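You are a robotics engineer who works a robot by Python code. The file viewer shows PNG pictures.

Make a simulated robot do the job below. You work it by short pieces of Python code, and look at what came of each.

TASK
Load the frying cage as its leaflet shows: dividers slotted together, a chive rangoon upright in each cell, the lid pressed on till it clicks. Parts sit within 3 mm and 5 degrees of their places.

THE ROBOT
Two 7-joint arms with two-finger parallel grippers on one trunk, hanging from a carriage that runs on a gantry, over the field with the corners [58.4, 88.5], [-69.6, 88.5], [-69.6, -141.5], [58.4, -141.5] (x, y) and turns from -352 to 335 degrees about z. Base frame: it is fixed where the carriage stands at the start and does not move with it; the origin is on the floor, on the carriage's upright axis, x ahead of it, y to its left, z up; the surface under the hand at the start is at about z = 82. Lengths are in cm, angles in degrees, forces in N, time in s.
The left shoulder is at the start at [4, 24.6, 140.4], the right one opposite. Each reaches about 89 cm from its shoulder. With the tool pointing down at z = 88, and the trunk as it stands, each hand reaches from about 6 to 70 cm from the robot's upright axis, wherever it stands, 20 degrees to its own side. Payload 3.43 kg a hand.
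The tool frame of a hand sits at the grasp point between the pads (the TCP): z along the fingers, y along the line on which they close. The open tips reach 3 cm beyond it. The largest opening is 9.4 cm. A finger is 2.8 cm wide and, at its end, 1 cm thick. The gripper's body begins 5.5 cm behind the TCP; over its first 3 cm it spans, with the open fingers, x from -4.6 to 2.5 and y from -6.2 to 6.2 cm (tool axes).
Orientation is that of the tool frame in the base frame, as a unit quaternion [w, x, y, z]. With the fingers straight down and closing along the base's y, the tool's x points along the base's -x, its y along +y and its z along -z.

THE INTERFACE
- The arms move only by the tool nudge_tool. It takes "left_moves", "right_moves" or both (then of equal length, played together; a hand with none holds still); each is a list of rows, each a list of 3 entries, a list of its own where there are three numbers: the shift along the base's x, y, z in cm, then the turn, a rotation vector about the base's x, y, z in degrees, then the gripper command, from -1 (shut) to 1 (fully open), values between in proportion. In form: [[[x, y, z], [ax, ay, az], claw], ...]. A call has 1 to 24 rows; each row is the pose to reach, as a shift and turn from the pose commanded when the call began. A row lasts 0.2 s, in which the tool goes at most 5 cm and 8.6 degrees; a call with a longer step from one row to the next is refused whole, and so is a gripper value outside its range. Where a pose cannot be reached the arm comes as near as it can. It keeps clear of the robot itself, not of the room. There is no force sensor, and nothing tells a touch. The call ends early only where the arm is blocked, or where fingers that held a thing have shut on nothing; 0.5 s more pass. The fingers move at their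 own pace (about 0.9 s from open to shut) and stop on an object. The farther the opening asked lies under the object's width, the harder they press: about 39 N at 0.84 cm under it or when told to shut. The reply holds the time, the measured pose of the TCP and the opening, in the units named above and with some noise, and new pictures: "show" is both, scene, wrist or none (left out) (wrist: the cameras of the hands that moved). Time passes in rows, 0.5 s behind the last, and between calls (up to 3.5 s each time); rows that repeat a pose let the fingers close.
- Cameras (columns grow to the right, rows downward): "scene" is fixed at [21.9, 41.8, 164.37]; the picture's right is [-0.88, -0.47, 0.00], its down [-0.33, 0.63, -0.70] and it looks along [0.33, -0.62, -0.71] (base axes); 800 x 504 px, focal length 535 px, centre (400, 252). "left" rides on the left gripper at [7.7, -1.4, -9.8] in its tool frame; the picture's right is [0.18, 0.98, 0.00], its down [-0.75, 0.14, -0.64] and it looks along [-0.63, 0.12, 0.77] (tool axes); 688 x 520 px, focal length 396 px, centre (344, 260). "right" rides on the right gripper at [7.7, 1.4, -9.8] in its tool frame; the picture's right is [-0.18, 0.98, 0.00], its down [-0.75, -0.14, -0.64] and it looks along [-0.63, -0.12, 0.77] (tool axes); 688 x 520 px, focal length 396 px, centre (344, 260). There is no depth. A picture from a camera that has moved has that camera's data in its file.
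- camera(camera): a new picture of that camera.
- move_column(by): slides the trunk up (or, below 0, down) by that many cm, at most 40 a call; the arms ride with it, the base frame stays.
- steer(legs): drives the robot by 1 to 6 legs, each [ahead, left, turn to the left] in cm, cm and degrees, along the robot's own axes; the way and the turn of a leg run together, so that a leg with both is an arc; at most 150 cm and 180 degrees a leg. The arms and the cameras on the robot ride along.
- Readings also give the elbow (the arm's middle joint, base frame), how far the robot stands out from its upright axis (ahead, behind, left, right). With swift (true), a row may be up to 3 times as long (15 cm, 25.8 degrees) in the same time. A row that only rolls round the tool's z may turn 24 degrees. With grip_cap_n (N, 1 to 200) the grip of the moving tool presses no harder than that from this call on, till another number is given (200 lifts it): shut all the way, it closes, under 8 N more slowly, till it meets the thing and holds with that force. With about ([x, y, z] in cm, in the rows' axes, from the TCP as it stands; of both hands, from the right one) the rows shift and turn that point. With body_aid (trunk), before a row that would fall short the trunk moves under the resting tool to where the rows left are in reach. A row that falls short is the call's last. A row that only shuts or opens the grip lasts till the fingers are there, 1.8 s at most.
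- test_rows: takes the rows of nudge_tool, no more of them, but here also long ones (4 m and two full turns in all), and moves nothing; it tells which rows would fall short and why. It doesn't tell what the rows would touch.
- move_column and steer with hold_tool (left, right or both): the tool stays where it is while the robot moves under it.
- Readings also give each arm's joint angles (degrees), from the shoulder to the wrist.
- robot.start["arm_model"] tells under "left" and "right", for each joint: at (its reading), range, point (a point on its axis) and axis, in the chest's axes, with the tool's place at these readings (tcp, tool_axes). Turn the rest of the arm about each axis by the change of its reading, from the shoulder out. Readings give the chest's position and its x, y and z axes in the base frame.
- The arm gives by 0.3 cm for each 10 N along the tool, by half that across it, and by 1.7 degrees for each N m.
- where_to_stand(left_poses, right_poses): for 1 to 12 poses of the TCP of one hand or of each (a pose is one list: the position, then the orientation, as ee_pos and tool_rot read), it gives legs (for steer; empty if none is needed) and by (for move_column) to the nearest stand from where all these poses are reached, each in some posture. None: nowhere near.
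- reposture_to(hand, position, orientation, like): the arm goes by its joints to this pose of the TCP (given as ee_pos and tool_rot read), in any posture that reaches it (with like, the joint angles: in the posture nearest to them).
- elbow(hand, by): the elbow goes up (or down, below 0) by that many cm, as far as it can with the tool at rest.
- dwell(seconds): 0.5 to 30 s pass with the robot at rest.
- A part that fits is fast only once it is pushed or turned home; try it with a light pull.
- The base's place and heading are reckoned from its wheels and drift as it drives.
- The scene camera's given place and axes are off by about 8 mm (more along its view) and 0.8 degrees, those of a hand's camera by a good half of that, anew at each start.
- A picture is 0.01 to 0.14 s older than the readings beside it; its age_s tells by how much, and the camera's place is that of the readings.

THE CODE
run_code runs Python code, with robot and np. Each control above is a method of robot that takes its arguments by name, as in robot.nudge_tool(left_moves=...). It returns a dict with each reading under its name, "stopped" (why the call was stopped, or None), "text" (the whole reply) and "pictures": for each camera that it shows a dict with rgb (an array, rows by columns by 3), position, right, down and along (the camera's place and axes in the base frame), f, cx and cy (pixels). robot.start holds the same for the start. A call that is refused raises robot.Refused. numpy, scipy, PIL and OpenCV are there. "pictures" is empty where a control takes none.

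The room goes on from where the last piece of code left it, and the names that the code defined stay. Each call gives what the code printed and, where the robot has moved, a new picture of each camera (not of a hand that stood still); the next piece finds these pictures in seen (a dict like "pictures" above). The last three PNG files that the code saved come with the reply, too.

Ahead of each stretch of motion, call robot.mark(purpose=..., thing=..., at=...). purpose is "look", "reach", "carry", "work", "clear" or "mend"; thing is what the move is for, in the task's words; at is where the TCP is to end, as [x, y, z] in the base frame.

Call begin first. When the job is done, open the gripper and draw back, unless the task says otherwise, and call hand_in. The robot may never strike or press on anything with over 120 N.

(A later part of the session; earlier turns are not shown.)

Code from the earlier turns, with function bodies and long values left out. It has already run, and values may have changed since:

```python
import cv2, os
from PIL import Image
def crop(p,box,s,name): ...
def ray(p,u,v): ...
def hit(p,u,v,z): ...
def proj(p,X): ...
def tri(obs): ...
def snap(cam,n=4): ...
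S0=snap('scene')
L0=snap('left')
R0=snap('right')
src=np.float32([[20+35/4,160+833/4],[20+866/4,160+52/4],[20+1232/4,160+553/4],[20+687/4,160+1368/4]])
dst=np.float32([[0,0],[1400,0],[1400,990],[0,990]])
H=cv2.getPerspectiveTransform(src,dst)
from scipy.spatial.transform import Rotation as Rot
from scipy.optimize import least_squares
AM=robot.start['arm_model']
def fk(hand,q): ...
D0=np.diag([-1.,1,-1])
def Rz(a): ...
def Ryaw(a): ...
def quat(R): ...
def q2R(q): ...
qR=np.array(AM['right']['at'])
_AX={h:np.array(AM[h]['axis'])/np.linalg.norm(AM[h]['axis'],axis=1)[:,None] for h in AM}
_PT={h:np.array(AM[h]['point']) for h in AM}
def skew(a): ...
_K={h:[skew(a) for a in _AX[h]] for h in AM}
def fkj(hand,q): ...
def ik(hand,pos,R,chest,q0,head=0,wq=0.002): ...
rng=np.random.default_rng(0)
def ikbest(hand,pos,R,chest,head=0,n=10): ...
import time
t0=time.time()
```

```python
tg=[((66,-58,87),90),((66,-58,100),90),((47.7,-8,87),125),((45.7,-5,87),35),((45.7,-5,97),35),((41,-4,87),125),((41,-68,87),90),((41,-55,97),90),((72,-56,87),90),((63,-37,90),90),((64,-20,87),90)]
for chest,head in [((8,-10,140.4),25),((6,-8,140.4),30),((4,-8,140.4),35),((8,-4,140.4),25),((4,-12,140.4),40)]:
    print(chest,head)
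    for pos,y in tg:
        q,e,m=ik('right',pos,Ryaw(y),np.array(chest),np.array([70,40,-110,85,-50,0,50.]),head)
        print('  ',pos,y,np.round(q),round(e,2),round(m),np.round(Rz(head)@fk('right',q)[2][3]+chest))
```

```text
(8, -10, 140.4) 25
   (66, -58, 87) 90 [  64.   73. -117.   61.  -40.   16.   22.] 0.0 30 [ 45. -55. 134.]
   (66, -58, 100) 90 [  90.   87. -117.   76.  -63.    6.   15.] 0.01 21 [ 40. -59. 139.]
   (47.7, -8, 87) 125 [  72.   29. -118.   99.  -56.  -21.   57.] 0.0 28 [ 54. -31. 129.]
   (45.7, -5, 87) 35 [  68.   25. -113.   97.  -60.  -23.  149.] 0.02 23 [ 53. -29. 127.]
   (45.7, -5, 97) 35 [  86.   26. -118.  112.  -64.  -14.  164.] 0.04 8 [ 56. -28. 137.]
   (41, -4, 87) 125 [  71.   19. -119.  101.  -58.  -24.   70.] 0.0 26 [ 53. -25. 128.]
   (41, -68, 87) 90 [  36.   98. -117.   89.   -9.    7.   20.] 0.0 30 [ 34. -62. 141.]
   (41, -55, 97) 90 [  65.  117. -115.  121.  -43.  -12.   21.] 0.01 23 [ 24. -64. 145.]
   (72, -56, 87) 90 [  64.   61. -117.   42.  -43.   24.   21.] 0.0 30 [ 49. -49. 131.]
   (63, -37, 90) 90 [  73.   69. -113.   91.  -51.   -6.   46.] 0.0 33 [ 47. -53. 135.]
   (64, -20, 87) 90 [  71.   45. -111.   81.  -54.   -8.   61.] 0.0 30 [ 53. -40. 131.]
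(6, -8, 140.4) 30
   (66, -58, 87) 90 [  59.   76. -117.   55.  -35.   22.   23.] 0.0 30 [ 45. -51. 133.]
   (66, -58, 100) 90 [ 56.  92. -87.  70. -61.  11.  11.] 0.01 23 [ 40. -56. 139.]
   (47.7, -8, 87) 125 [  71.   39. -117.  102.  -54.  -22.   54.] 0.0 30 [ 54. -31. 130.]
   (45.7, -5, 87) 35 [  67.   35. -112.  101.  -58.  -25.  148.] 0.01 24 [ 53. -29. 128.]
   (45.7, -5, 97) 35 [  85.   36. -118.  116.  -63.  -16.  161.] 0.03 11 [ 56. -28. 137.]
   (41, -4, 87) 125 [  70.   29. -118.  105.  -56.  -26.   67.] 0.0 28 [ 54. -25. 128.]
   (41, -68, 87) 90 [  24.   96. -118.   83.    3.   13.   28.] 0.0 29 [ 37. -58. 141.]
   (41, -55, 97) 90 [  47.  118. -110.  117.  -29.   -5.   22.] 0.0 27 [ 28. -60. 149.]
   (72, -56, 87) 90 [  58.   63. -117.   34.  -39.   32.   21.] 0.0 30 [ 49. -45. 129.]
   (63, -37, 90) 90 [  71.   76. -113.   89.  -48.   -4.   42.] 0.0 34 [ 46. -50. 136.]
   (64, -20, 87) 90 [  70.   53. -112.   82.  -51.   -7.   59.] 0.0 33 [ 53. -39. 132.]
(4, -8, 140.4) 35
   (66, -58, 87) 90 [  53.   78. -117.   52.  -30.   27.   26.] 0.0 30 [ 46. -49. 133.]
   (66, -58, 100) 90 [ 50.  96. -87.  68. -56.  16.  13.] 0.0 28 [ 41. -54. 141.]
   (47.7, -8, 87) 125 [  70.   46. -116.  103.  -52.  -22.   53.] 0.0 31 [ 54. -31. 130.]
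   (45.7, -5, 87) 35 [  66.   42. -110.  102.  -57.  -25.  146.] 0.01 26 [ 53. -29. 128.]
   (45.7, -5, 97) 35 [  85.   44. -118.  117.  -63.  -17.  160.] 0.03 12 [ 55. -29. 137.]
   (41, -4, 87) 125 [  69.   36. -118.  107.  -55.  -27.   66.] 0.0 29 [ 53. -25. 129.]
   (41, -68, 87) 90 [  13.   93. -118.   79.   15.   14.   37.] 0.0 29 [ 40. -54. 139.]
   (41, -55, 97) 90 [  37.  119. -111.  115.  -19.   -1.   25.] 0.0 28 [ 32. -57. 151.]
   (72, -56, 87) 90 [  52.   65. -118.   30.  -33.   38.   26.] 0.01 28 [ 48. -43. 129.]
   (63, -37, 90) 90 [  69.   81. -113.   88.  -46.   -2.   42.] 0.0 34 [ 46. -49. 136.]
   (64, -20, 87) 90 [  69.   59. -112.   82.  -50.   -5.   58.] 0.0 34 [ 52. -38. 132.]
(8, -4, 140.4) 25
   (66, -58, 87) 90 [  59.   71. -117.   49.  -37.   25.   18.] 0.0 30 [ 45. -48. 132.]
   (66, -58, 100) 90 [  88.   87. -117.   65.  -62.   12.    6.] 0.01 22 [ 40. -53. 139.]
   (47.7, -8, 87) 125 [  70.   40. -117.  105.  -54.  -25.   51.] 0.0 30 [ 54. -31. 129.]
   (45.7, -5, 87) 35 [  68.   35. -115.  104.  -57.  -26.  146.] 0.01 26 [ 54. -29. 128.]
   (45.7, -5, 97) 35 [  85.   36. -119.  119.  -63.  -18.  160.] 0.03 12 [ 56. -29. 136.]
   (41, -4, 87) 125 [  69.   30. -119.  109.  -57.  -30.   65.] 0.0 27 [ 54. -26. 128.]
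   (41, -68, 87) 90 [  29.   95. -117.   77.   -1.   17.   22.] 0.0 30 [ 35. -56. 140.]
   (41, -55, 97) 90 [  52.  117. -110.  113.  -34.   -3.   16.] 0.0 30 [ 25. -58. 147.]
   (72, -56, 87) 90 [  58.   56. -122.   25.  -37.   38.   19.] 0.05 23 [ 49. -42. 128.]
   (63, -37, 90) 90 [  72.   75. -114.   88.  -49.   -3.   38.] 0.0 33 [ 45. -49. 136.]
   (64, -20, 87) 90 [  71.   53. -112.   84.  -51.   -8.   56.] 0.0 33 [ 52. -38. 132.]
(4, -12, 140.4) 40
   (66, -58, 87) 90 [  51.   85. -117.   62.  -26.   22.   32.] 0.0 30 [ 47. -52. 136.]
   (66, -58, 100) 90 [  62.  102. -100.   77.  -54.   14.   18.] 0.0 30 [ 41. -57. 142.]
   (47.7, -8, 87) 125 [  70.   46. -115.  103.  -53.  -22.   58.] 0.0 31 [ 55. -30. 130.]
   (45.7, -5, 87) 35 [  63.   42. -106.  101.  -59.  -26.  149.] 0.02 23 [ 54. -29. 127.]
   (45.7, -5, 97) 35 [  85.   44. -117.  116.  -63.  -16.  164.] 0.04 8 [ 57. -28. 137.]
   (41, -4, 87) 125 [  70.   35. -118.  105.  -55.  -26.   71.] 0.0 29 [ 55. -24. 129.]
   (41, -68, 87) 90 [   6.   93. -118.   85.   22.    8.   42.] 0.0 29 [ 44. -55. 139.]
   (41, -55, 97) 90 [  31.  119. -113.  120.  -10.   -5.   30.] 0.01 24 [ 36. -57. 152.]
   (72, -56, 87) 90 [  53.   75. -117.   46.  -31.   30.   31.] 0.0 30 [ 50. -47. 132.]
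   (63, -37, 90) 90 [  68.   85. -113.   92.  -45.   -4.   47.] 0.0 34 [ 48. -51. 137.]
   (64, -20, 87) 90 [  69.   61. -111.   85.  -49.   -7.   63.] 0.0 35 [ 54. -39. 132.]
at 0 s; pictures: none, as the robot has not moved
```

```python
from scipy.ndimage import gaussian_filter1d
from scipy.spatial.transform import Slerp
last=robot.start
CMD={h:[np.array(last[h+'_ee_pos']),q2R(last[h+'_tool_rot']),1.0] for h in ['left','right']}
LOG=[]
def claw(w): return float(np.clip(w/9.4*2-1,-1,1))
def yawof(R): return np.degrees(np.arctan2(-R[1,0],-R[0,0]))
def plan(hand,wps,v=4.5,w=8.0,blend=0.5,ramp=1.5):
    """wps: (pos,R or None,claw or None); a smooth path through them as rows"""
    p0,R0_,g0=CMD[hand];ps=[p0];Rs=[R0_];gs=[g0];T=[0]
    for wp in wps:
        p,R,g=wp[:3];vv=wp[3] if len(wp)>3 else v
        p=np.array(p,float);R=Rs[-1] if R is None else R;g=gs[-1] if g is None else g
        d=max(np.linalg.norm(p-ps[-1])/vv,np.degrees(Rot.from_matrix(R@Rs[-1].T).magnitude())/w,1e-3)
        ps.append(p);Rs.append(R);gs.append(g);T.append(T[-1]+d)
    T=np.array(T);N=600;ts=np.linspace(0,T[-1],N)
    X=np.stack([np.interp(ts,T,np.array(ps)[:,i]) for i in range(3)],1)-p0
    W=np.degrees((Slerp(T,Rot.from_matrix(np.array(Rs)))(np.clip(ts,0,T[-1]))*Rot.from_matrix(R0_.T)).as_rotvec())
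    A=np.c_[X,W]
    if blend>0 and len(wps)>1:
        E=np.vstack([2*A[0]-A[:0:-1],A,2*A[-1]-A[-2::-1]])
        A=gaussian_filter1d(E,min(blend/T[-1]*N,N/5),axis=0)[N-1:2*N-1]
    G=np.interp(ts,T,gs)
    n=max(1,int(np.ceil(T[-1]+ramp)))
    u=np.linspace(0,n,1000);r=max(min(ramp,n/2),1e-6);vel=np.minimum(1,np.minimum(u,n-u)/r);s=np.cumsum(vel);s/=s[-1]
    rows=[]
    for k in range(1,n+1):
        t=np.interp(k,u,s)*T[-1]
        a=[float(np.interp(t,ts,A[:,i])) for i in range(6)]
        rows.append([[round(x,3) for x in a[:3]],[round(x,3) for x in a[3:]],round(float(np.interp(t,ts,G)),3)])
    return rows
def report(r,hand):
    R=q2R(r[hand+'_tool_rot'])
    print('t',r['time'],'stop',r['stopped'],'pos',r[hand+'_ee_pos'],'cmd',CMD[hand][0],'yaw %.2f'%yawof(R),'roterr',np.degrees(Rot.from_matrix(R@CMD[hand][1].T).as_rotvec()),'grip',r[hand+'_grip_width'],'\n  q',r[hand+'_joint angles'],'elbow',r[hand+'_elbow'],'chest',r['chest position'])
def play(hand,rows,**kw):
    global last
    r=robot.nudge_tool(**{hand+'_moves':rows},**kw);last=r;LOG.append({k:v for k,v in r.items() if k!='pictures'})
    if r['stopped']:
        print(r['text']);CMD[hand]=[np.array(r[hand+'_ee_pos']),q2R(r[hand+'_tool_rot']),rows[-1][2]]
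    else:
        CMD[hand]=[CMD[hand][0]+rows[-1][0],Rot.from_rotvec(rows[-1][1],degrees=True).as_matrix()@CMD[hand][1],rows[-1][2]]
    report(r,hand);return r
def go(hand,wps,v=4.5,w=8.0,blend=0.5,ramp=1.5,**kw):
    return play(hand,plan(hand,wps,v,w,blend,ramp),**kw)
def test(hand,wps,**k):
    rows=plan(hand,wps,**k);print(len(rows),robot.test_rows(**{hand+'_moves':rows})['text'])
print('table far edge',hit(L0,0,275,82),hit(L0,245,308,82),'near',hit(R0,86,93,82),hit(R0,490,0,82))
print('wall',hit(S0,487,152,0), 'leaf top',[hit(S0,236,173,z) for z in (104,108)])
chest=np.array([6,-10,140.4]);head=30
u=np.array([-0.575,0.818,0]);C=np.array([47.7,-8,0])
Rp=Rz(-55)@Rot.from_euler('y',-22,degrees=True).as_matrix()@D0
camp=C+32*u+[0,0,108];tcp=camp-Rp@[7.7,-1.4,-9.8]
print(tcp,Rp[:,2],ik('left',tcp,Rp,chest,np.array(AM['left']['at']),head))
tcp0=Rz(-head)@(tcp-[6,-10,0]);Rp0=Rz(-head)@Rp;print(tcp0)
test('left',[(tcp0,Rp0,1)])
```

```text
table far edge [ 86.39 -43.5   82.  ] [ 86.84 -13.07  82.  ] near [ 34.52 -72.    82.  ] [ 33.95 -30.74  82.  ]
wall [  91.37 -187.36    0.  ] leaf top [array([ 85.99, -14.4 , 104.  ]), array([ 81.74, -10.67, 108.  ])]
[ 36.65  10.12 101.8 ] [ 0.21 -0.31 -0.93] (array([  -1.21,   -4.08,  -32.08,  116.78,   43.57, -109.6 ,  -93.68]), np.float64(0.02596422068044789), np.float64(5.400041424654731))
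[ 36.6   2.1 101.8]
13 left hand would fall short: row 1, 2, 3, 4, 5, 6, 7, 8, 9, 10, 11, 12, 13 (row 1: the arm would meet the robot's body; short by 0.6 cm and 3.0 degrees; another posture of the arm reaches the last pose; with body_aid the robot looks for a place from which the rows are in reach)
at 0 s; pictures: scene
```

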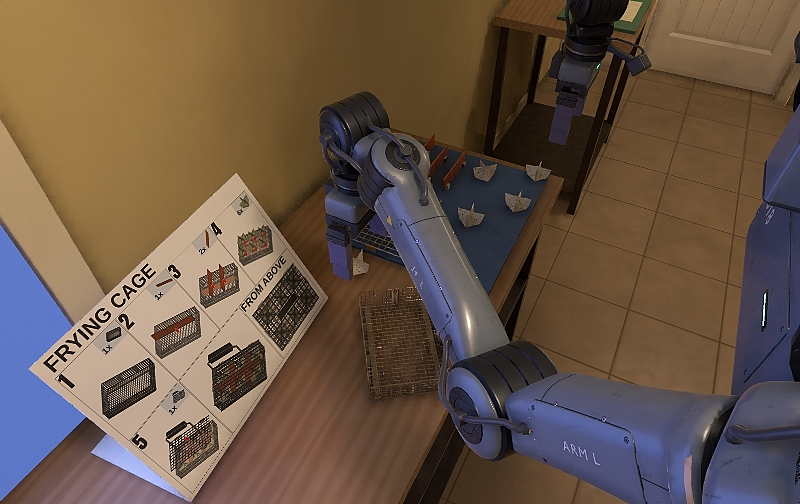

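```python
def sl(Ra,Rb,s): return Slerp([0,1],Rot.from_matrix([Ra,Rb]))(s).as_matrix()
RL=CMD['left'][1]
test('left',[((50,2,106),sl(RL,Rp0,.3),1),(tcp0,Rp0,1)],blend=1.5)
test('left',[((50,4,106),sl(RL,Rp0,.3),1),(tcp0+[0,3,0],Rp0,1)],blend=1.5)
test('left',[((53,5,108),RL,1)])
test('left',[((52,8,105),sl(RL,Rp0,.2),1),(tcp0+[2,4,0],Rp0,1)],blend=1.5)
```

```text
13 left hand would fall short: row 1, 2, 3, 4, 5, 6, 7, 8, 9, 10, 11, 12, 13 (row 1: the arm would meet the robot's body; short by 0.9 cm and 3.0 degrees; another posture of the arm reaches the last pose; with body_aid the robot looks for a place from which the rows are in reach)
13 left hand would fall short: row 1, 2, 3, 4, 5, 6, 7, 8, 9, 10, 11, 12, 13 (row 1: the arm would meet the robot's body; short by 1.0 cm and 3.0 degrees; another posture of the arm reaches the last pose; with body_aid the robot looks for a place from which the rows are in reach)
4 left hand would fall short: row 1, 2, 3, 4 (row 1: the arm would meet the robot's body; short by 1.0 cm and 0.0 degrees; another posture of the arm reaches the last pose; with body_aid the robot looks for a place from which the rows are in reach)
14 left hand would fall short: row 1, 2, 3, 4, 5, 6, 7, 8, 9, 10, 11, 12, 13, 14 (row 1: the arm would meet the robot's body; short by 0.7 cm and 1.0 degrees; another posture of the arm reaches the last pose; with body_aid the robot looks for a place from which the rows are in reach)
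at 0 s; pictures: scene
```

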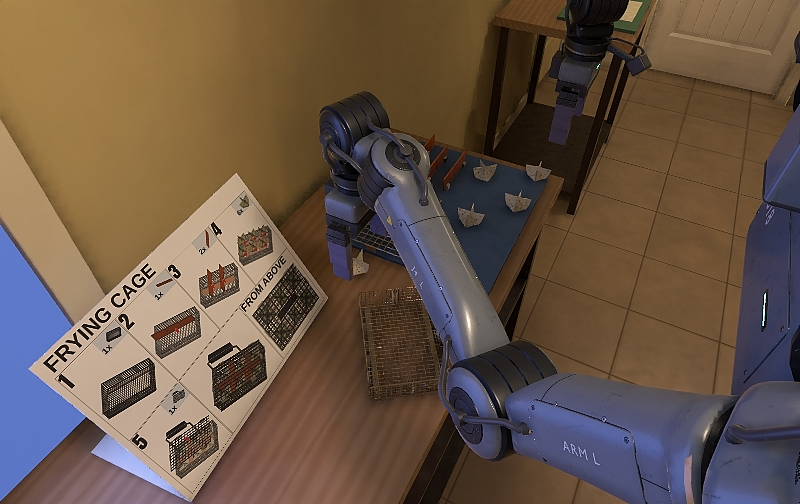

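```python
def Ry(a): return Rot.from_euler('y',a,degrees=True).as_matrix()
def Rx(a): return Rot.from_euler('x',a,degrees=True).as_matrix()
for row in [[[0,0,0],[0,0,0],1],[[0,0,-4],[0,0,0],1],[[0,0,0],[0,-8,0],1],[[3,0,0],[0,-8,0],1],[[0,0,0],[0,0,-20],1],[[0,0,0],[0,0,20],1],[[0,4,0],[0,0,0],1],[[3,3,-2],[0,-8,0],1]]:
    print(row,robot.test_rows(left_moves=[row])['text'])
print(robot.test_rows(right_moves=[[[2,0,-2],[0,0,5],1]])['text'])
```

```text
[[0, 0, 0], [0, 0, 0], 1] every row is in reach
[[0, 0, -4], [0, 0, 0], 1] every row is in reach
[[0, 0, 0], [0, -8, 0], 1] every row is in reach
[[3, 0, 0], [0, -8, 0], 1] every row is in reach
[[0, 0, 0], [0, 0, -20], 1] left hand would fall short: row 1 (row 1: the arm would meet the robot's body; short by 0.0 cm and 20.0 degrees; another posture of the arm reaches the last pose; with body_aid the robot looks for a place from which the rows are in reach)
[[0, 0, 0], [0, 0, 20], 1] every row is in reach
[[0, 4, 0], [0, 0, 0], 1] left hand would fall short: row 1 (row 1: the arm would meet the robot's body; short by 3.6 cm and 0.0 degrees; another posture of the arm reaches the last pose; with body_aid the robot looks for a place from which the rows are in reach)
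[[3, 3, -2], [0, -8, 0], 1] every row is in reach
every row is in reach
at 0 s; pictures: scene
```

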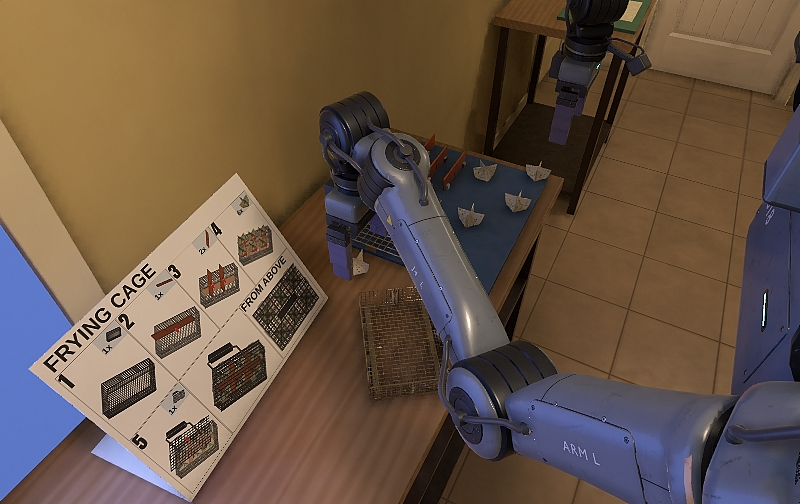

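```python
Rp1=Ry(-12)@Rp0
Cb=Rz(-30)@(C+[0,0,86]-[6,-10,0])
def vcam(hand,p,R):
    s=1 if hand=='right' else -1
    return dict(position=p+R@[7.63,1.38*s,-9.7],right=R@[-.1853*s,.9827,0],down=R@[-.7534,-.1423*s,-.642],along=R@[-.6308,-.1188*s,.7668],f=395.9,cx=344,cy=260)
for yy,dp in [(-85,[0,0,0]),(-95,[2,1,0]),(-105,[3,1,0])]:
    Rp1=Ry(-12)@Rz(yy)@Ry(-24)@D0;t1=tcp0+dp
    pts=[Rz(-30)@(C+[0,0,86]+s*u-[6,-10,0]) for s in (10,0,-10)]
    print(t1,proj(vcam('left',t1,Rp1),pts).round().tolist(),ik('left',t1,Rp1,np.array([0,0,140.4]),np.array(AM['left']['at']))[0])
    test('left',[((51,-3,104),Ry(-20)@Rz(-10)@D0,1),(t1,Rp1,1)],blend=1.0)
```

```text
[ 36.6   2.1 101.8] [[270.0, 120.0], [270.0, 197.0], [270.0, 245.0]] [  -6.38   -4.25  -34.78  121.28   55.09  -96.71 -108.44]
14 left hand would fall short: row 11 (row 11: the arm would meet the robot's body; short by 0.8 cm and 4.0 degrees; another posture of the arm reaches the last pose; with body_aid the robot looks for a place from which the rows are in reach)
[ 38.6   3.1 101.8] [[271.0, 142.0], [288.0, 213.0], [299.0, 258.0]] [  -1.62   -4.89  -31.09  117.1    54.28 -103.27 -118.97]
16 left hand would fall short: row 11 (row 11: the arm would meet the robot's body; short by 0.5 cm and 3.0 degrees; another posture of the arm reaches the last pose; with body_aid the robot looks for a place from which the rows are in reach)
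[ 39.6   3.1 101.8] [[287.0, 155.0], [318.0, 222.0], [337.0, 264.0]] [   1.02   -6.06  -28.64  113.87   48.22 -107.44 -124.33]
17 left hand would fall short: row 11 (row 11: the arm would meet the robot's body; short by 0.9 cm and 7.0 degrees; another posture of the arm reaches the last pose; with body_aid the robot looks for a place from which the rows are in reach)
at 0 s; pictures: scene
```

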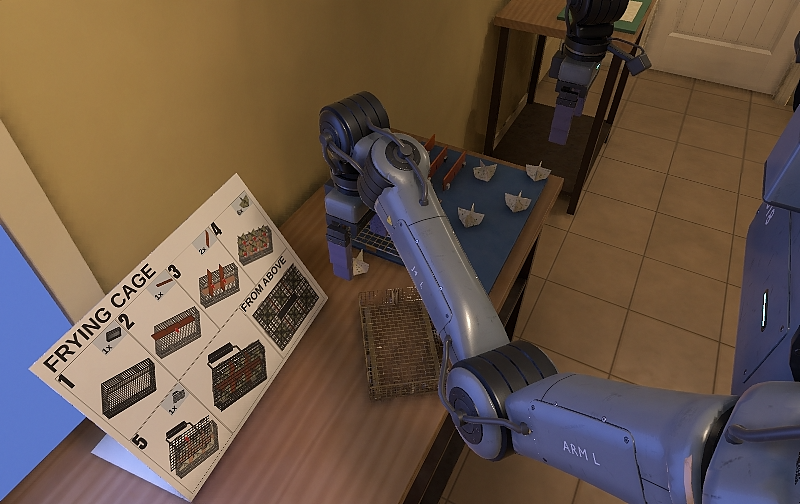

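```python
for yy,dp,ln,mid in [(-105,[3,2,0],-14,-28),(-105,[3,3,-1],-16,-28),(-110,[4,3,-1],-18,-30)]:
    Rp1=Ry(ln)@Rz(yy)@Ry(-27)@D0;t1=tcp0+dp
    pts=[Rz(-30)@(C+[0,0,86]+s*u-[6,-10,0]) for s in (10,0,-10)]
    print(t1,proj(vcam('left',t1,Rp1),pts).round().tolist(),ik('left',t1,Rp1,np.array([0,0,140.4]),np.array(AM['left']['at']))[0])
    test('left',[((51,-3,104),Ry(mid)@Rz(-15)@D0,1),(t1,Rp1,1)],blend=1.0)
```

```text
[ 39.6   4.1 101.8] [[285.0, 152.0], [316.0, 215.0], [336.0, 254.0]] [   0.13   -7.03  -26.16  114.58   54.2  -107.8  -133.49]
17 left hand would fall short: row 11 (row 11: the arm would meet the robot's body; short by 0.4 cm and 3.0 degrees; another posture of the arm reaches the last pose; with body_aid the robot looks for a place from which the rows are in reach)
[ 39.6   5.1 100.8] [[283.0, 173.0], [314.0, 229.0], [334.0, 266.0]] [  -2.06   -8.46  -23.78  114.88   55.14 -104.9  -138.58]
17 left hand would fall short: row 12, 13, 14, 15, 16, 17 (row 12: the arm would meet the robot's body; short by 1.4 cm and 9.0 degrees; another posture of the arm reaches the last pose; with body_aid the robot looks for a place from which the rows are in reach)
[ 40.6   5.1 100.8] [[282.0, 184.0], [322.0, 237.0], [347.0, 271.0]] [  -0.23   -8.44  -23.56  113.05   54.3  -105.23 -142.91]
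18 left hand would fall short: row 12, 13, 14, 15, 16, 17, 18 (row 12: the arm would meet the robot's body; short by 0.6 cm and 4.0 degrees; another posture of the arm reaches the last pose; with body_aid the robot looks for a place from which the rows are in reach)
at 0 s; pictures: scene
```

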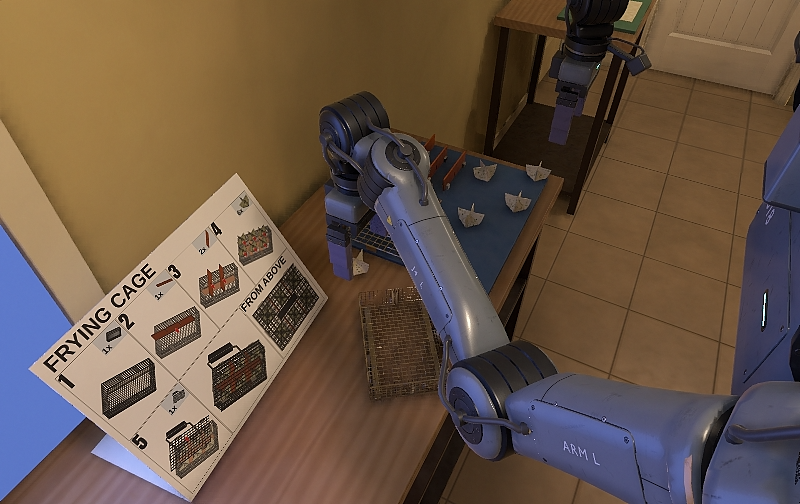

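```python
for yy,dp,ln,mid,tl in [(-105,[3,1,0],-12,-22,-5),(-105,[3,1,0],-12,-22,-12)]:
    Rp1=Ry(ln)@Rz(yy)@Ry(-24)@D0;t1=tcp0+dp
    test('left',[((51,-3,104),Ry(mid)@Rz(-15)@D0,1),((43,2,101.5),Ry(-18)@Rz(-80)@Ry(tl)@D0,1),(t1,Rp1,1)],blend=1.0)
```

```text
17 left hand would fall short: row 14 (row 14: the arm would meet the robot's body; short by 0.3 cm and 2.0 degrees; another posture of the arm reaches the last pose; with body_aid the robot looks for a place from which the rows are in reach)
17 left hand would fall short: row 14 (row 14: the arm would meet the robot's body; short by 1.0 cm and 7.0 degrees; another posture of the arm reaches the last pose; with body_aid the robot looks for a place from which the rows are in reach)
at 0 s; pictures: scene
```

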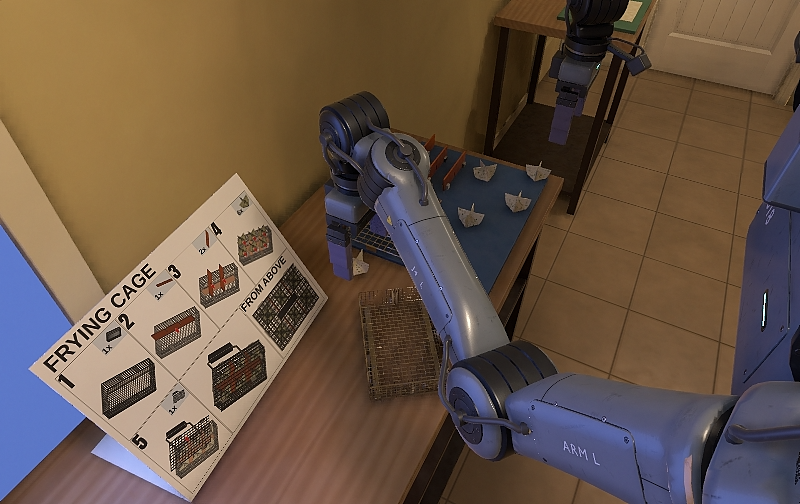

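```python
for yy,t1,ln,tl in [(-105,[42,2,101.5],-5,-24),(-105,[42,3,101],-8,-24),(-110,[44,3,101],-5,-24),(-100,[41,1.5,100],-5,-25)]:
    Rp1=Ry(ln)@Rz(yy)@Ry(tl)@D0;t1=np.array(t1,float)
    print(t1,proj(vcam('left',t1,Rp1),pts).round().tolist(),ik('left',t1,Rp1,np.array([0,0,140.4]),np.array(AM['left']['at']))[0])
    test('left',[((51,-3,104),Ry(-20)@Rz(-12)@D0,1),(t1,Rp1,1)],blend=1.0)
```

```text
[ 42.    2.  101.5] [[278.0, 143.0], [311.0, 215.0], [332.0, 261.0]] [   6.99   -9.83  -24.94  104.93   44.4  -112.47 -121.31]
17 every row is in reach
[ 42.   3. 101.] [[270.0, 161.0], [305.0, 228.0], [327.0, 270.0]] [   5.4    -8.96  -24.81  106.58   46.93 -109.9  -125.24]
17 left hand would fall short: row 10 (row 10: the arm would meet the robot's body; short by 0.6 cm and 6.0 degrees; another posture of the arm reaches the last pose; with body_aid the robot looks for a place from which the rows are in reach)
[ 44.   3. 101.] [[271.0, 165.0], [313.0, 230.0], [340.0, 271.0]] [  10.13  -11.03  -21.25  100.08   42.27 -113.57 -127.33]
17 left hand would fall short: row 9 (row 9: the arm would meet the robot's body; short by 0.6 cm and 6.0 degrees; another posture of the arm reaches the last pose; with body_aid the robot looks for a place from which the rows are in reach)
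[ 41.    1.5 100. ] [[275.0, 143.0], [302.0, 217.0], [318.0, 262.0]] [   4.25  -10.34  -25.94  105.31   50.53 -108.74 -122.49]
16 left hand would fall short: row 9 (row 9: the arm would meet the robot's body; short by 0.3 cm and 2.0 degrees; another posture of the arm reaches the last pose; with body_aid the robot looks for a place from which the rows are in reach)
at 0 s; pictures: scene
```

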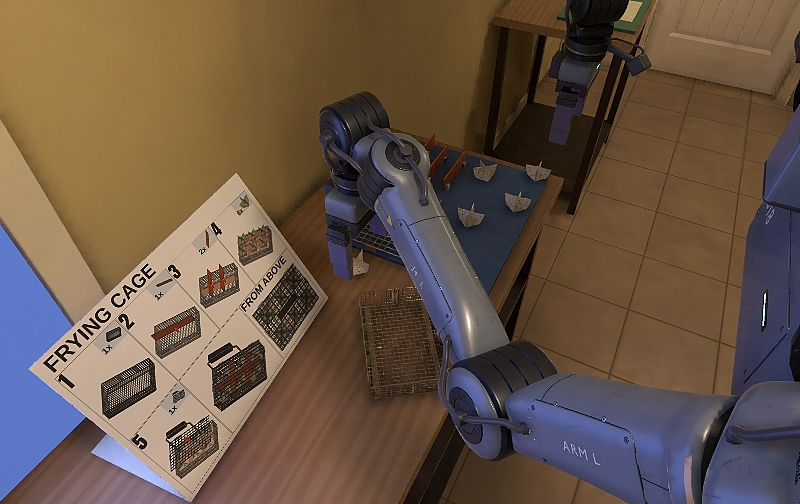

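```python
Rp1=Ry(-5)@Rz(-105)@Ry(-24)@D0;t1=np.array([42,2,101.5])
robot.mark(purpose='clear',thing='frying cage',at=t1.tolist())
r=go('left',[((51,-3,104),Ry(-20)@Rz(-12)@D0,1),(t1,Rp1,1)],blend=1.0)
L1=snap('left');S1=snap('scene');L1['r']=LOG[-1]
```

```text
t 4.9 stop None pos [42.11, 2.02, 101.44] cmd [ 42.    2.  101.5] yaw -106.91 roterr [0.15 0.28 0.03] grip 9.4 
  q [7.3, -9.7, -25.1, 104.5, 45.0, -112.7, -121.7] elbow [10.67, 17.69, 107.81] chest [0.02, -0.08, 140.39]
at 5 s; pictures: scene, left
```

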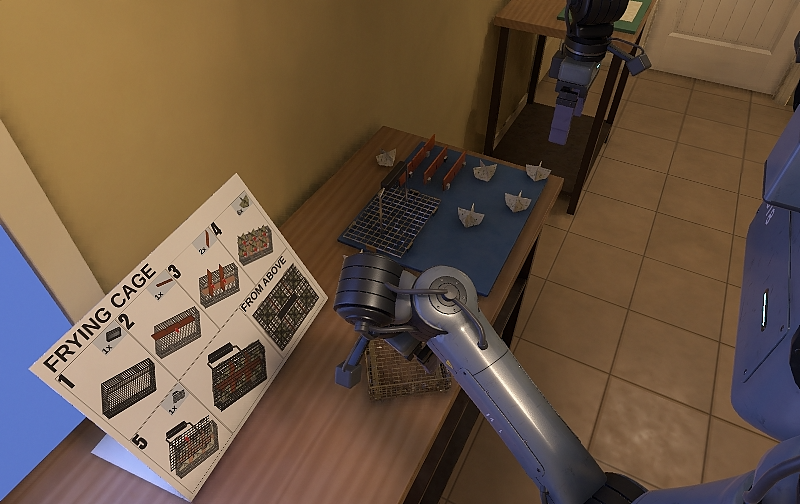

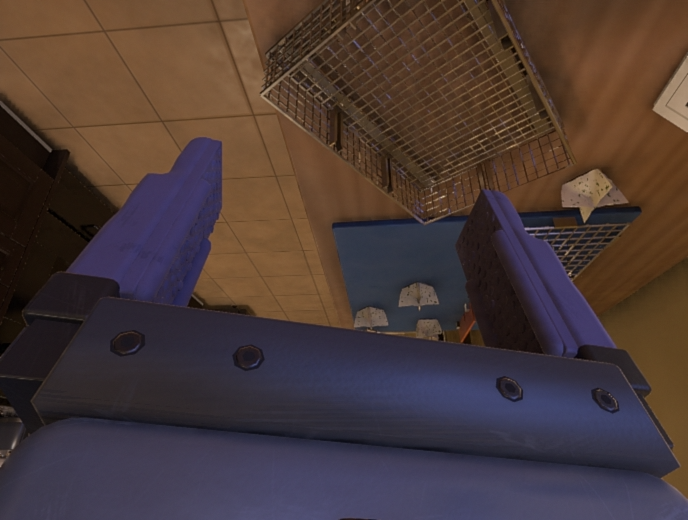

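```python
print(hit(S1,386,158,84))
crop(S1,(325,115,565,305),5,'a.png')
chest=np.array([8,-12,140.4]);head=33
for pos,y in tg+[((75.5,-58,86),90)]:
    q,e,m=ik('right',pos,Ryaw(y),chest,np.array([70,40,-110,85,-50,0,50.]),head)
    print('  ',pos,y,np.round(q),round(e,2),round(m))
```

```text
[ 77.61 -55.77  84.  ]
   (66, -58, 87) 90 [  59.   83. -117.   69.  -33.   14.   27.] 0.0 30
   (66, -58, 100) 90 [ 51.  99. -87.  84. -56.   9.  21.] 0.0 28
   (47.7, -8, 87) 125 [  71.   35. -117.  103.  -55.  -23.   62.] 0.0 29
   (45.7, -5, 87) 35 [  64.   32. -108.  100.  -62.  -27.  153.] 0.02 19
   (45.7, -5, 97) 35 [  85.   32. -117.  115.  -64.  -16.  168.] 0.04 4
   (41, -4, 87) 125 [  70.   24. -119.  104.  -57.  -26.   75.] 0.0 27
   (41, -68, 87) 90 [  18.   97. -118.   91.   10.    6.   31.] 0.0 29
   (41, -55, 97) 90 [  40.  119. -112.  124.  -20.  -10.   25.] 0.01 20
   (72, -56, 87) 90 [  61.   73. -117.   55.  -37.   21.   27.] 0.0 30
   (63, -37, 90) 90 [  70.   79. -113.   96.  -48.   -8.   49.] 0.0 34
   (64, -20, 87) 90 [  69.   54. -111.   87.  -52.  -10.   65.] 0.0 32
   (75.5, -58, 86) 90 [  54.   62. -117.   32.  -36.   34.   25.] 0.0 30
at 5 s; pictures: a.png
```

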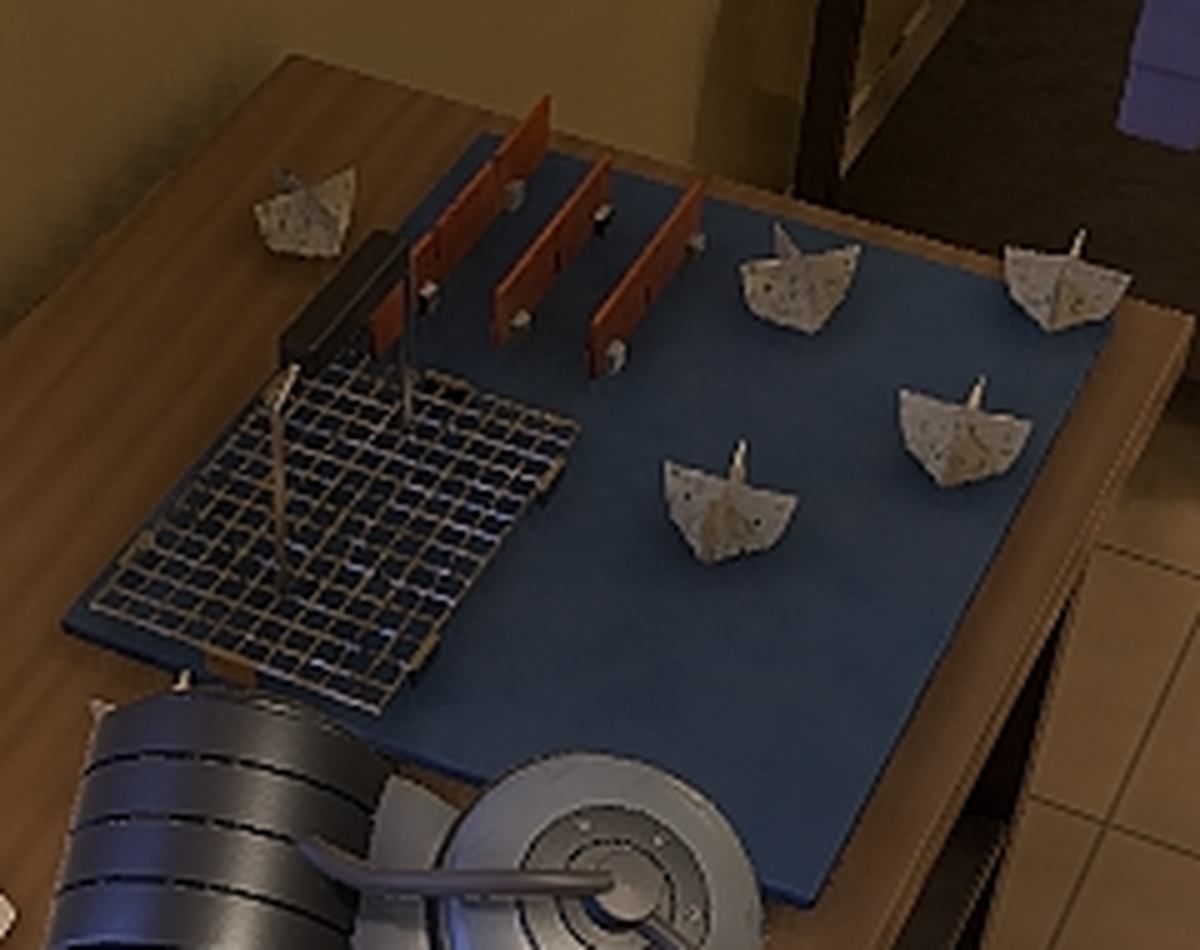

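```python
robot.mark(purpose='reach',thing='long divider',at=[61.8,-30,115.4])
r=robot.steer(legs=[[5.63,-13.83,33]]);last=r;LOG.append({k:v for k,v in r.items() if k!='pictures'})
print(r['text'])
for h in CMD: CMD[h]=[np.array(r[h+'_ee_pos']),q2R(r[h+'_tool_rot']),1.0]
L2=snap('left');S2=snap('scene');R2=snap('right')
print(S2['position'],L2['position'],R2['position'],R2['std'])
```

```text
time: 7.6
left_ee_pos: [43.33, 12.54, 101.38]
left_tool_rot: [0.182, 0.583, 0.787, -0.084]
left_grip_width: 9.4
left_joint angles: [10.2, -6.3, -29.7, 103.2, 56.0, -114.8, -127.1]
left_elbow: [9.43, 11.53, 107.91]
right_ee_pos: [61.92, -30.75, 115.42]
right_tool_rot: [-0.001, -0.283, 0.959, 0.0]
right_grip_width: 9.39
right_joint angles: [-13.6, 108.4, 4.5, 124.4, -72.0, 9.3, 128.8]
right_elbow: [48.13, -54.43, 150.32]
trunk travel left (down, up): [-63.7, 14.4]
robot x, y, heading: [9.0, -12.09, 32.6]
stands out: [48.6, 9.4, 31.0, 64.8]
chest position: [9.23, -11.92, 140.35]
chest axes: [[0.8408, 0.5413, -0.0003], [-0.5413, 0.8408, 0.0003], [0.0004, -0.0001, 1.0]]
[ 21.9   41.8  164.37] [ 38.36  22.38 107.31] [ 54.7  -33.67 125.15] [0. 0. 0.]
at 8 s; pictures: scene, right, left
```

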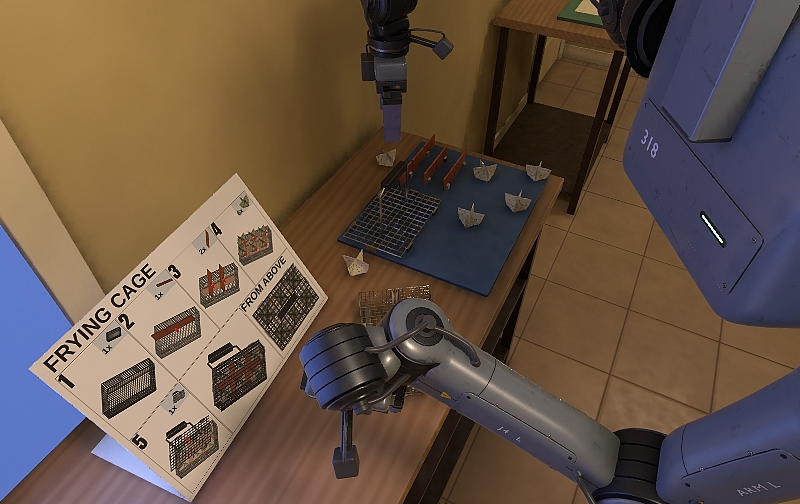

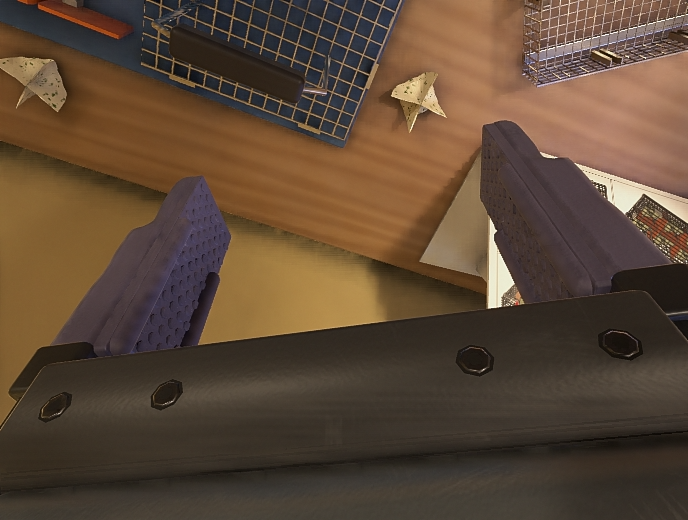

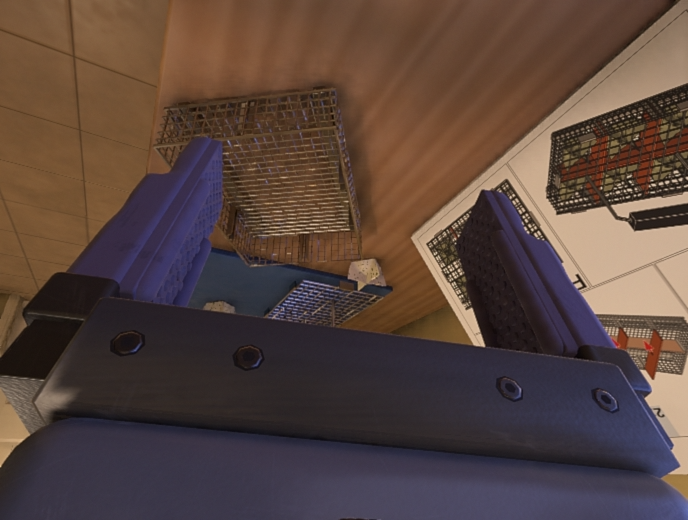

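```python
def tlong(hand,poses):
    p0,R0_,g=CMD[hand];y0=yawof(R0_)
    rows=[[(np.array(p)-p0).tolist(),[0,0,float(y-y0)],0] for p,y in poses]
    print(robot.test_rows(**{hand+'_moves':rows})['text'])
tlong('right',[((67.5,-64,102),90),((67.5,-58,87),90),((67.5,-58,96),90),((50,-35,98),107),((47.7,-8,95),125),((47.7,-8,87),125),((47.7,-8,98),125),((50,-35,100),107),((58,-58,98),90),((58,-58,87),90),((58,-58,95),90),((49.6,-10.7,95),35),((49.6,-10.7,87),35),((45.7,-5,95),35),((45.7,-5,87),35)])
tlong('right',[((67.5,-64,102),90),((77,-56,96),90),((77,-56,86),90),((77,-56,100),90),((41,-68,97),90),((41,-68,86),90),((41,-55,97),90),((41,-4,97),125),((41,-4,86),125)])
print(tri([(R0,360,314.5),(R2,120,38)]),tri([(R0,359.5,297),(R2,133,29)]))
```

```text
every row is in reach
every row is in reach
(array([ 68.52, -48.65,  86.81]), [array([-0.7,  0.5]), array([ 1.7, -0.1])]) (array([ 68.42, -48.72,  83.52]), [array([-1.5,  1.1]), array([ 3.3, -0.1])])
at 8 s; pictures: scene
```

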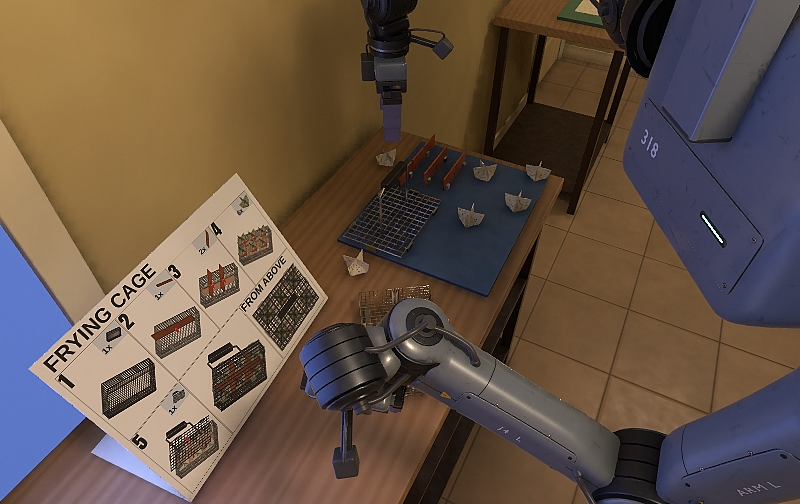

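```python
R0['r']={k:v for k,v in robot.start.items() if k!='pictures'};L0['r']=R0['r'];R2['r']=LOG[-1];L2['r']=LOG[-1]
def shot(cam='right',n=4):
    p=snap(cam,n);p['r']=LOG[-1];p['cmd']=(CMD['right'][0].copy(),CMD['right'][1].copy());return p
robot.mark(purpose='reach',thing='long divider',at=[68.3,-58.5,87.5])
r=go('right',[((68.2,-64.5,102),Ryaw(90),1)])
R3=shot()
crop(R3,(90,0,600,340),2.7,'a.png')
```

```text
t 10.1 stop None pos [68.16, -64.47, 102.12] cmd [ 68.2 -64.5 102. ] yaw 90.00 roterr [ 0. -0.  0.] grip 9.39 
  q [-4.5, 106.4, -52.5, 77.6, -35.6, 26.7, 26.6] elbow [45.76, -56.98, 147.7] chest [9.28, -11.94, 140.35]
at 10 s; pictures: scene, right, a.png
```

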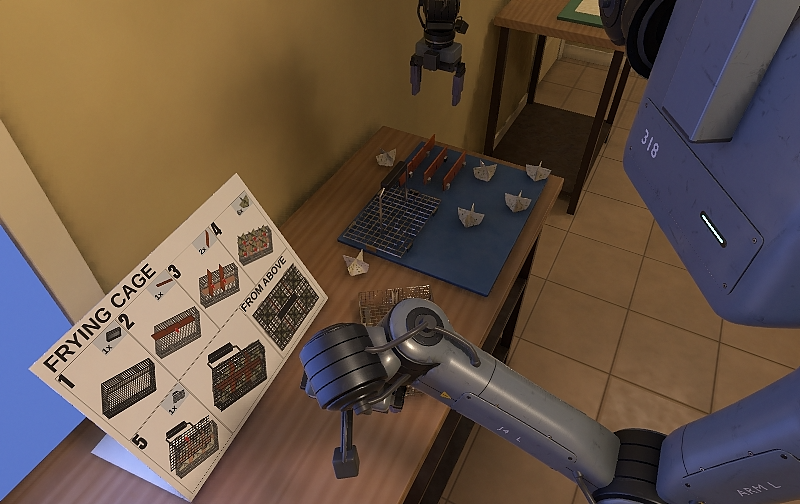

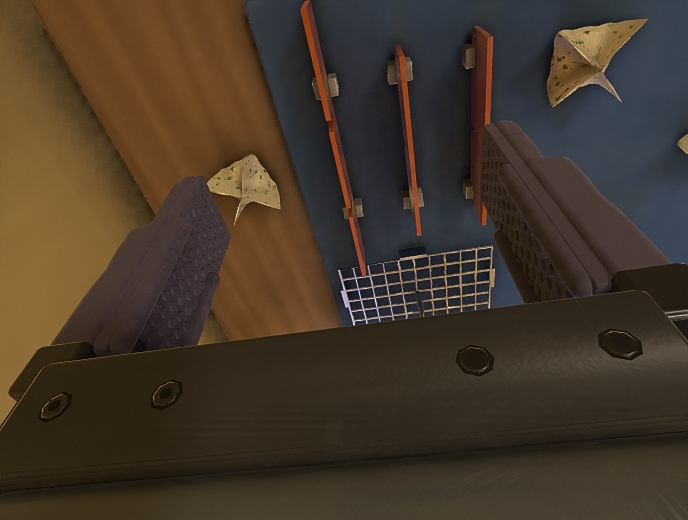

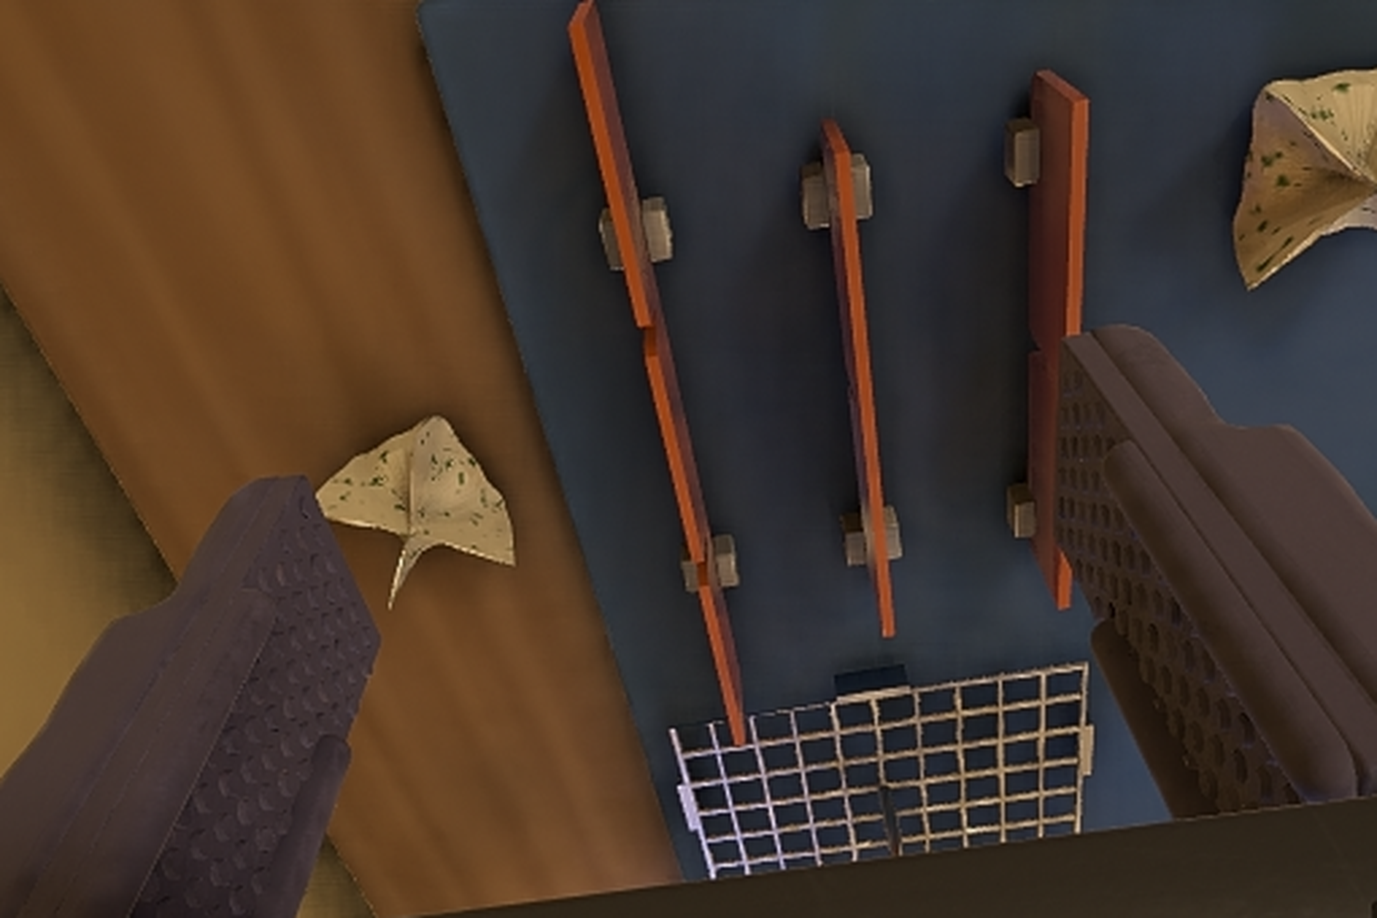

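```python
from PIL import ImageDraw
def zoom(items,name,half=14,s=12,cols=4,gain=1.0):
    n=len(items);W=2*half*s;rows=(n+cols-1)//cols
    M=Image.new('RGB',(cols*(W+6),rows*(W+6)),(255,255,255))
    for i,it in enumerate(items):
        p,u,v=it[:3];u0=int(round(u))-half;v0=int(round(v))-half
        a=np.asarray(Image.fromarray(p['rgb']).crop((u0,v0,u0+2*half,v0+2*half))).astype(float)
        a=np.clip(a*min(4,235/max(np.percentile(a,99.5),1)),0,255).astype(np.uint8)
        im=Image.fromarray(a).resize((W,W),Image.BICUBIC);d=ImageDraw.Draw(im)
        for k in range(2*half):
            if (u0+k)%5==0: d.line([(k*s,0),(k*s,7)],fill='yellow');d.text((k*s+2,6),str(u0+k),fill='yellow')
            if (v0+k)%5==0: d.line([(0,k*s),(7,k*s)],fill='yellow');d.text((8,k*s-4),str(v0+k),fill='yellow')
        x=(u-u0)*s;y=(v-v0)*s
        for dx,dy in [(1,0),(-1,0),(0,1),(0,-1)]: d.line([(x+3*dx,y+3*dy),(x+12*dx,y+12*dy)],fill=(0,255,0))
        d.text((4,W-14),'%s (%.1f,%.1f)'%(it[3] if len(it)>3 else i,u,v),fill=(0,255,255))
        M.paste(im,((i%cols)*(W+6),(i//cols)*(W+6)))
    M.save(name)
for p in (R0,R2,R3):
    R=q2R(p['r']['right_tool_rot']);print(R.T@(p['position']-p['r']['right_ee_pos']),(R.T@np.array([p['right'],p['down'],p['along']]).T).round(4).tolist())
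zoom([(R3,304,12,'Ln_top'),(R3,328.5,120.5,'s1a'),(R3,331.5,131.5,'s1b'),(R3,349,208,'s2a'),(R3,351,216,'s2b'),(R3,363.5,275.5,'Lf_top'),(R3,402,57,'Bn_top'),(R3,419,235.5,'Bf_top'),(R3,490,37,'An_top'),(R3,484,225,'Af_top'),(R3,477,26.5,'An_bot'),(R3,397,45,'Bn_bot'),(R3,339,270.5,'lid_xf'),(R3,492,246.5,'lid_xn'),(R3,552,107,'r4'),(R3,280,209,'r6')],'a.png')
zoom([(R0,229.5,332,'Ln_top'),(R0,272,326.5,'s1'),(R0,316,320.5,'s2'),(R0,360.5,314.5,'Lf_top'),(R0,238,307,'Bn_top'),(R0,330,294,'Bf_top'),(R0,224.5,282,'An_top'),(R0,321.5,267,'Af_top'),(R0,230,263.5,'An_bot'),(R0,243,288.5,'Bn_bot'),(R0,353,240,'lid_xn'),(R0,370,312.5,'lid_xf'),(R0,250,248.5,'r4'),(R0,511.5,292.5,'lid_xf_y'),(R0,653,217,'cageA'),(R0,359.5,297,'Lf_bot')],'b.png')
zoom([(R2,120,38,'Lf_top'),(R2,133,29,'Lf_bot'),(R2,141,65,'lid_xf'),(R2,344,141,'lid_xf_y'),(R2,536,86,'cageA'),(R2,57,112,'r6'),(R2,16,109,'r6b'),(R3,234.5,225,'r6b'),(R3,203,177,'f'),(R3,230,236,'f'),(R3,483,125,'f'),(R3,481,192,'f'),(R3,55,406,'sc'),(R3,166,394,'sc'),(R3,475,360,'sc'),(R3,620,343,'sc')],'c.png',half=14)
```

```text
[ 7.63  1.38 -9.7 ] [[-0.1853, -0.7534, -0.6308], [0.9827, -0.1423, -0.1188], [-0.0002, -0.642, 0.7668]]
[ 7.67  1.47 -9.71] [[-0.1871, -0.7525, -0.6314], [0.9823, -0.1434, -0.1202], [-0.0002, -0.6427, 0.7661]]
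[ 7.8   1.46 -9.91] [[-0.1822, -0.7532, -0.632], [0.9833, -0.1402, -0.1163], [-0.0011, -0.6426, 0.7662]]
at 10 s; pictures: a.png, b.png, c.png
```

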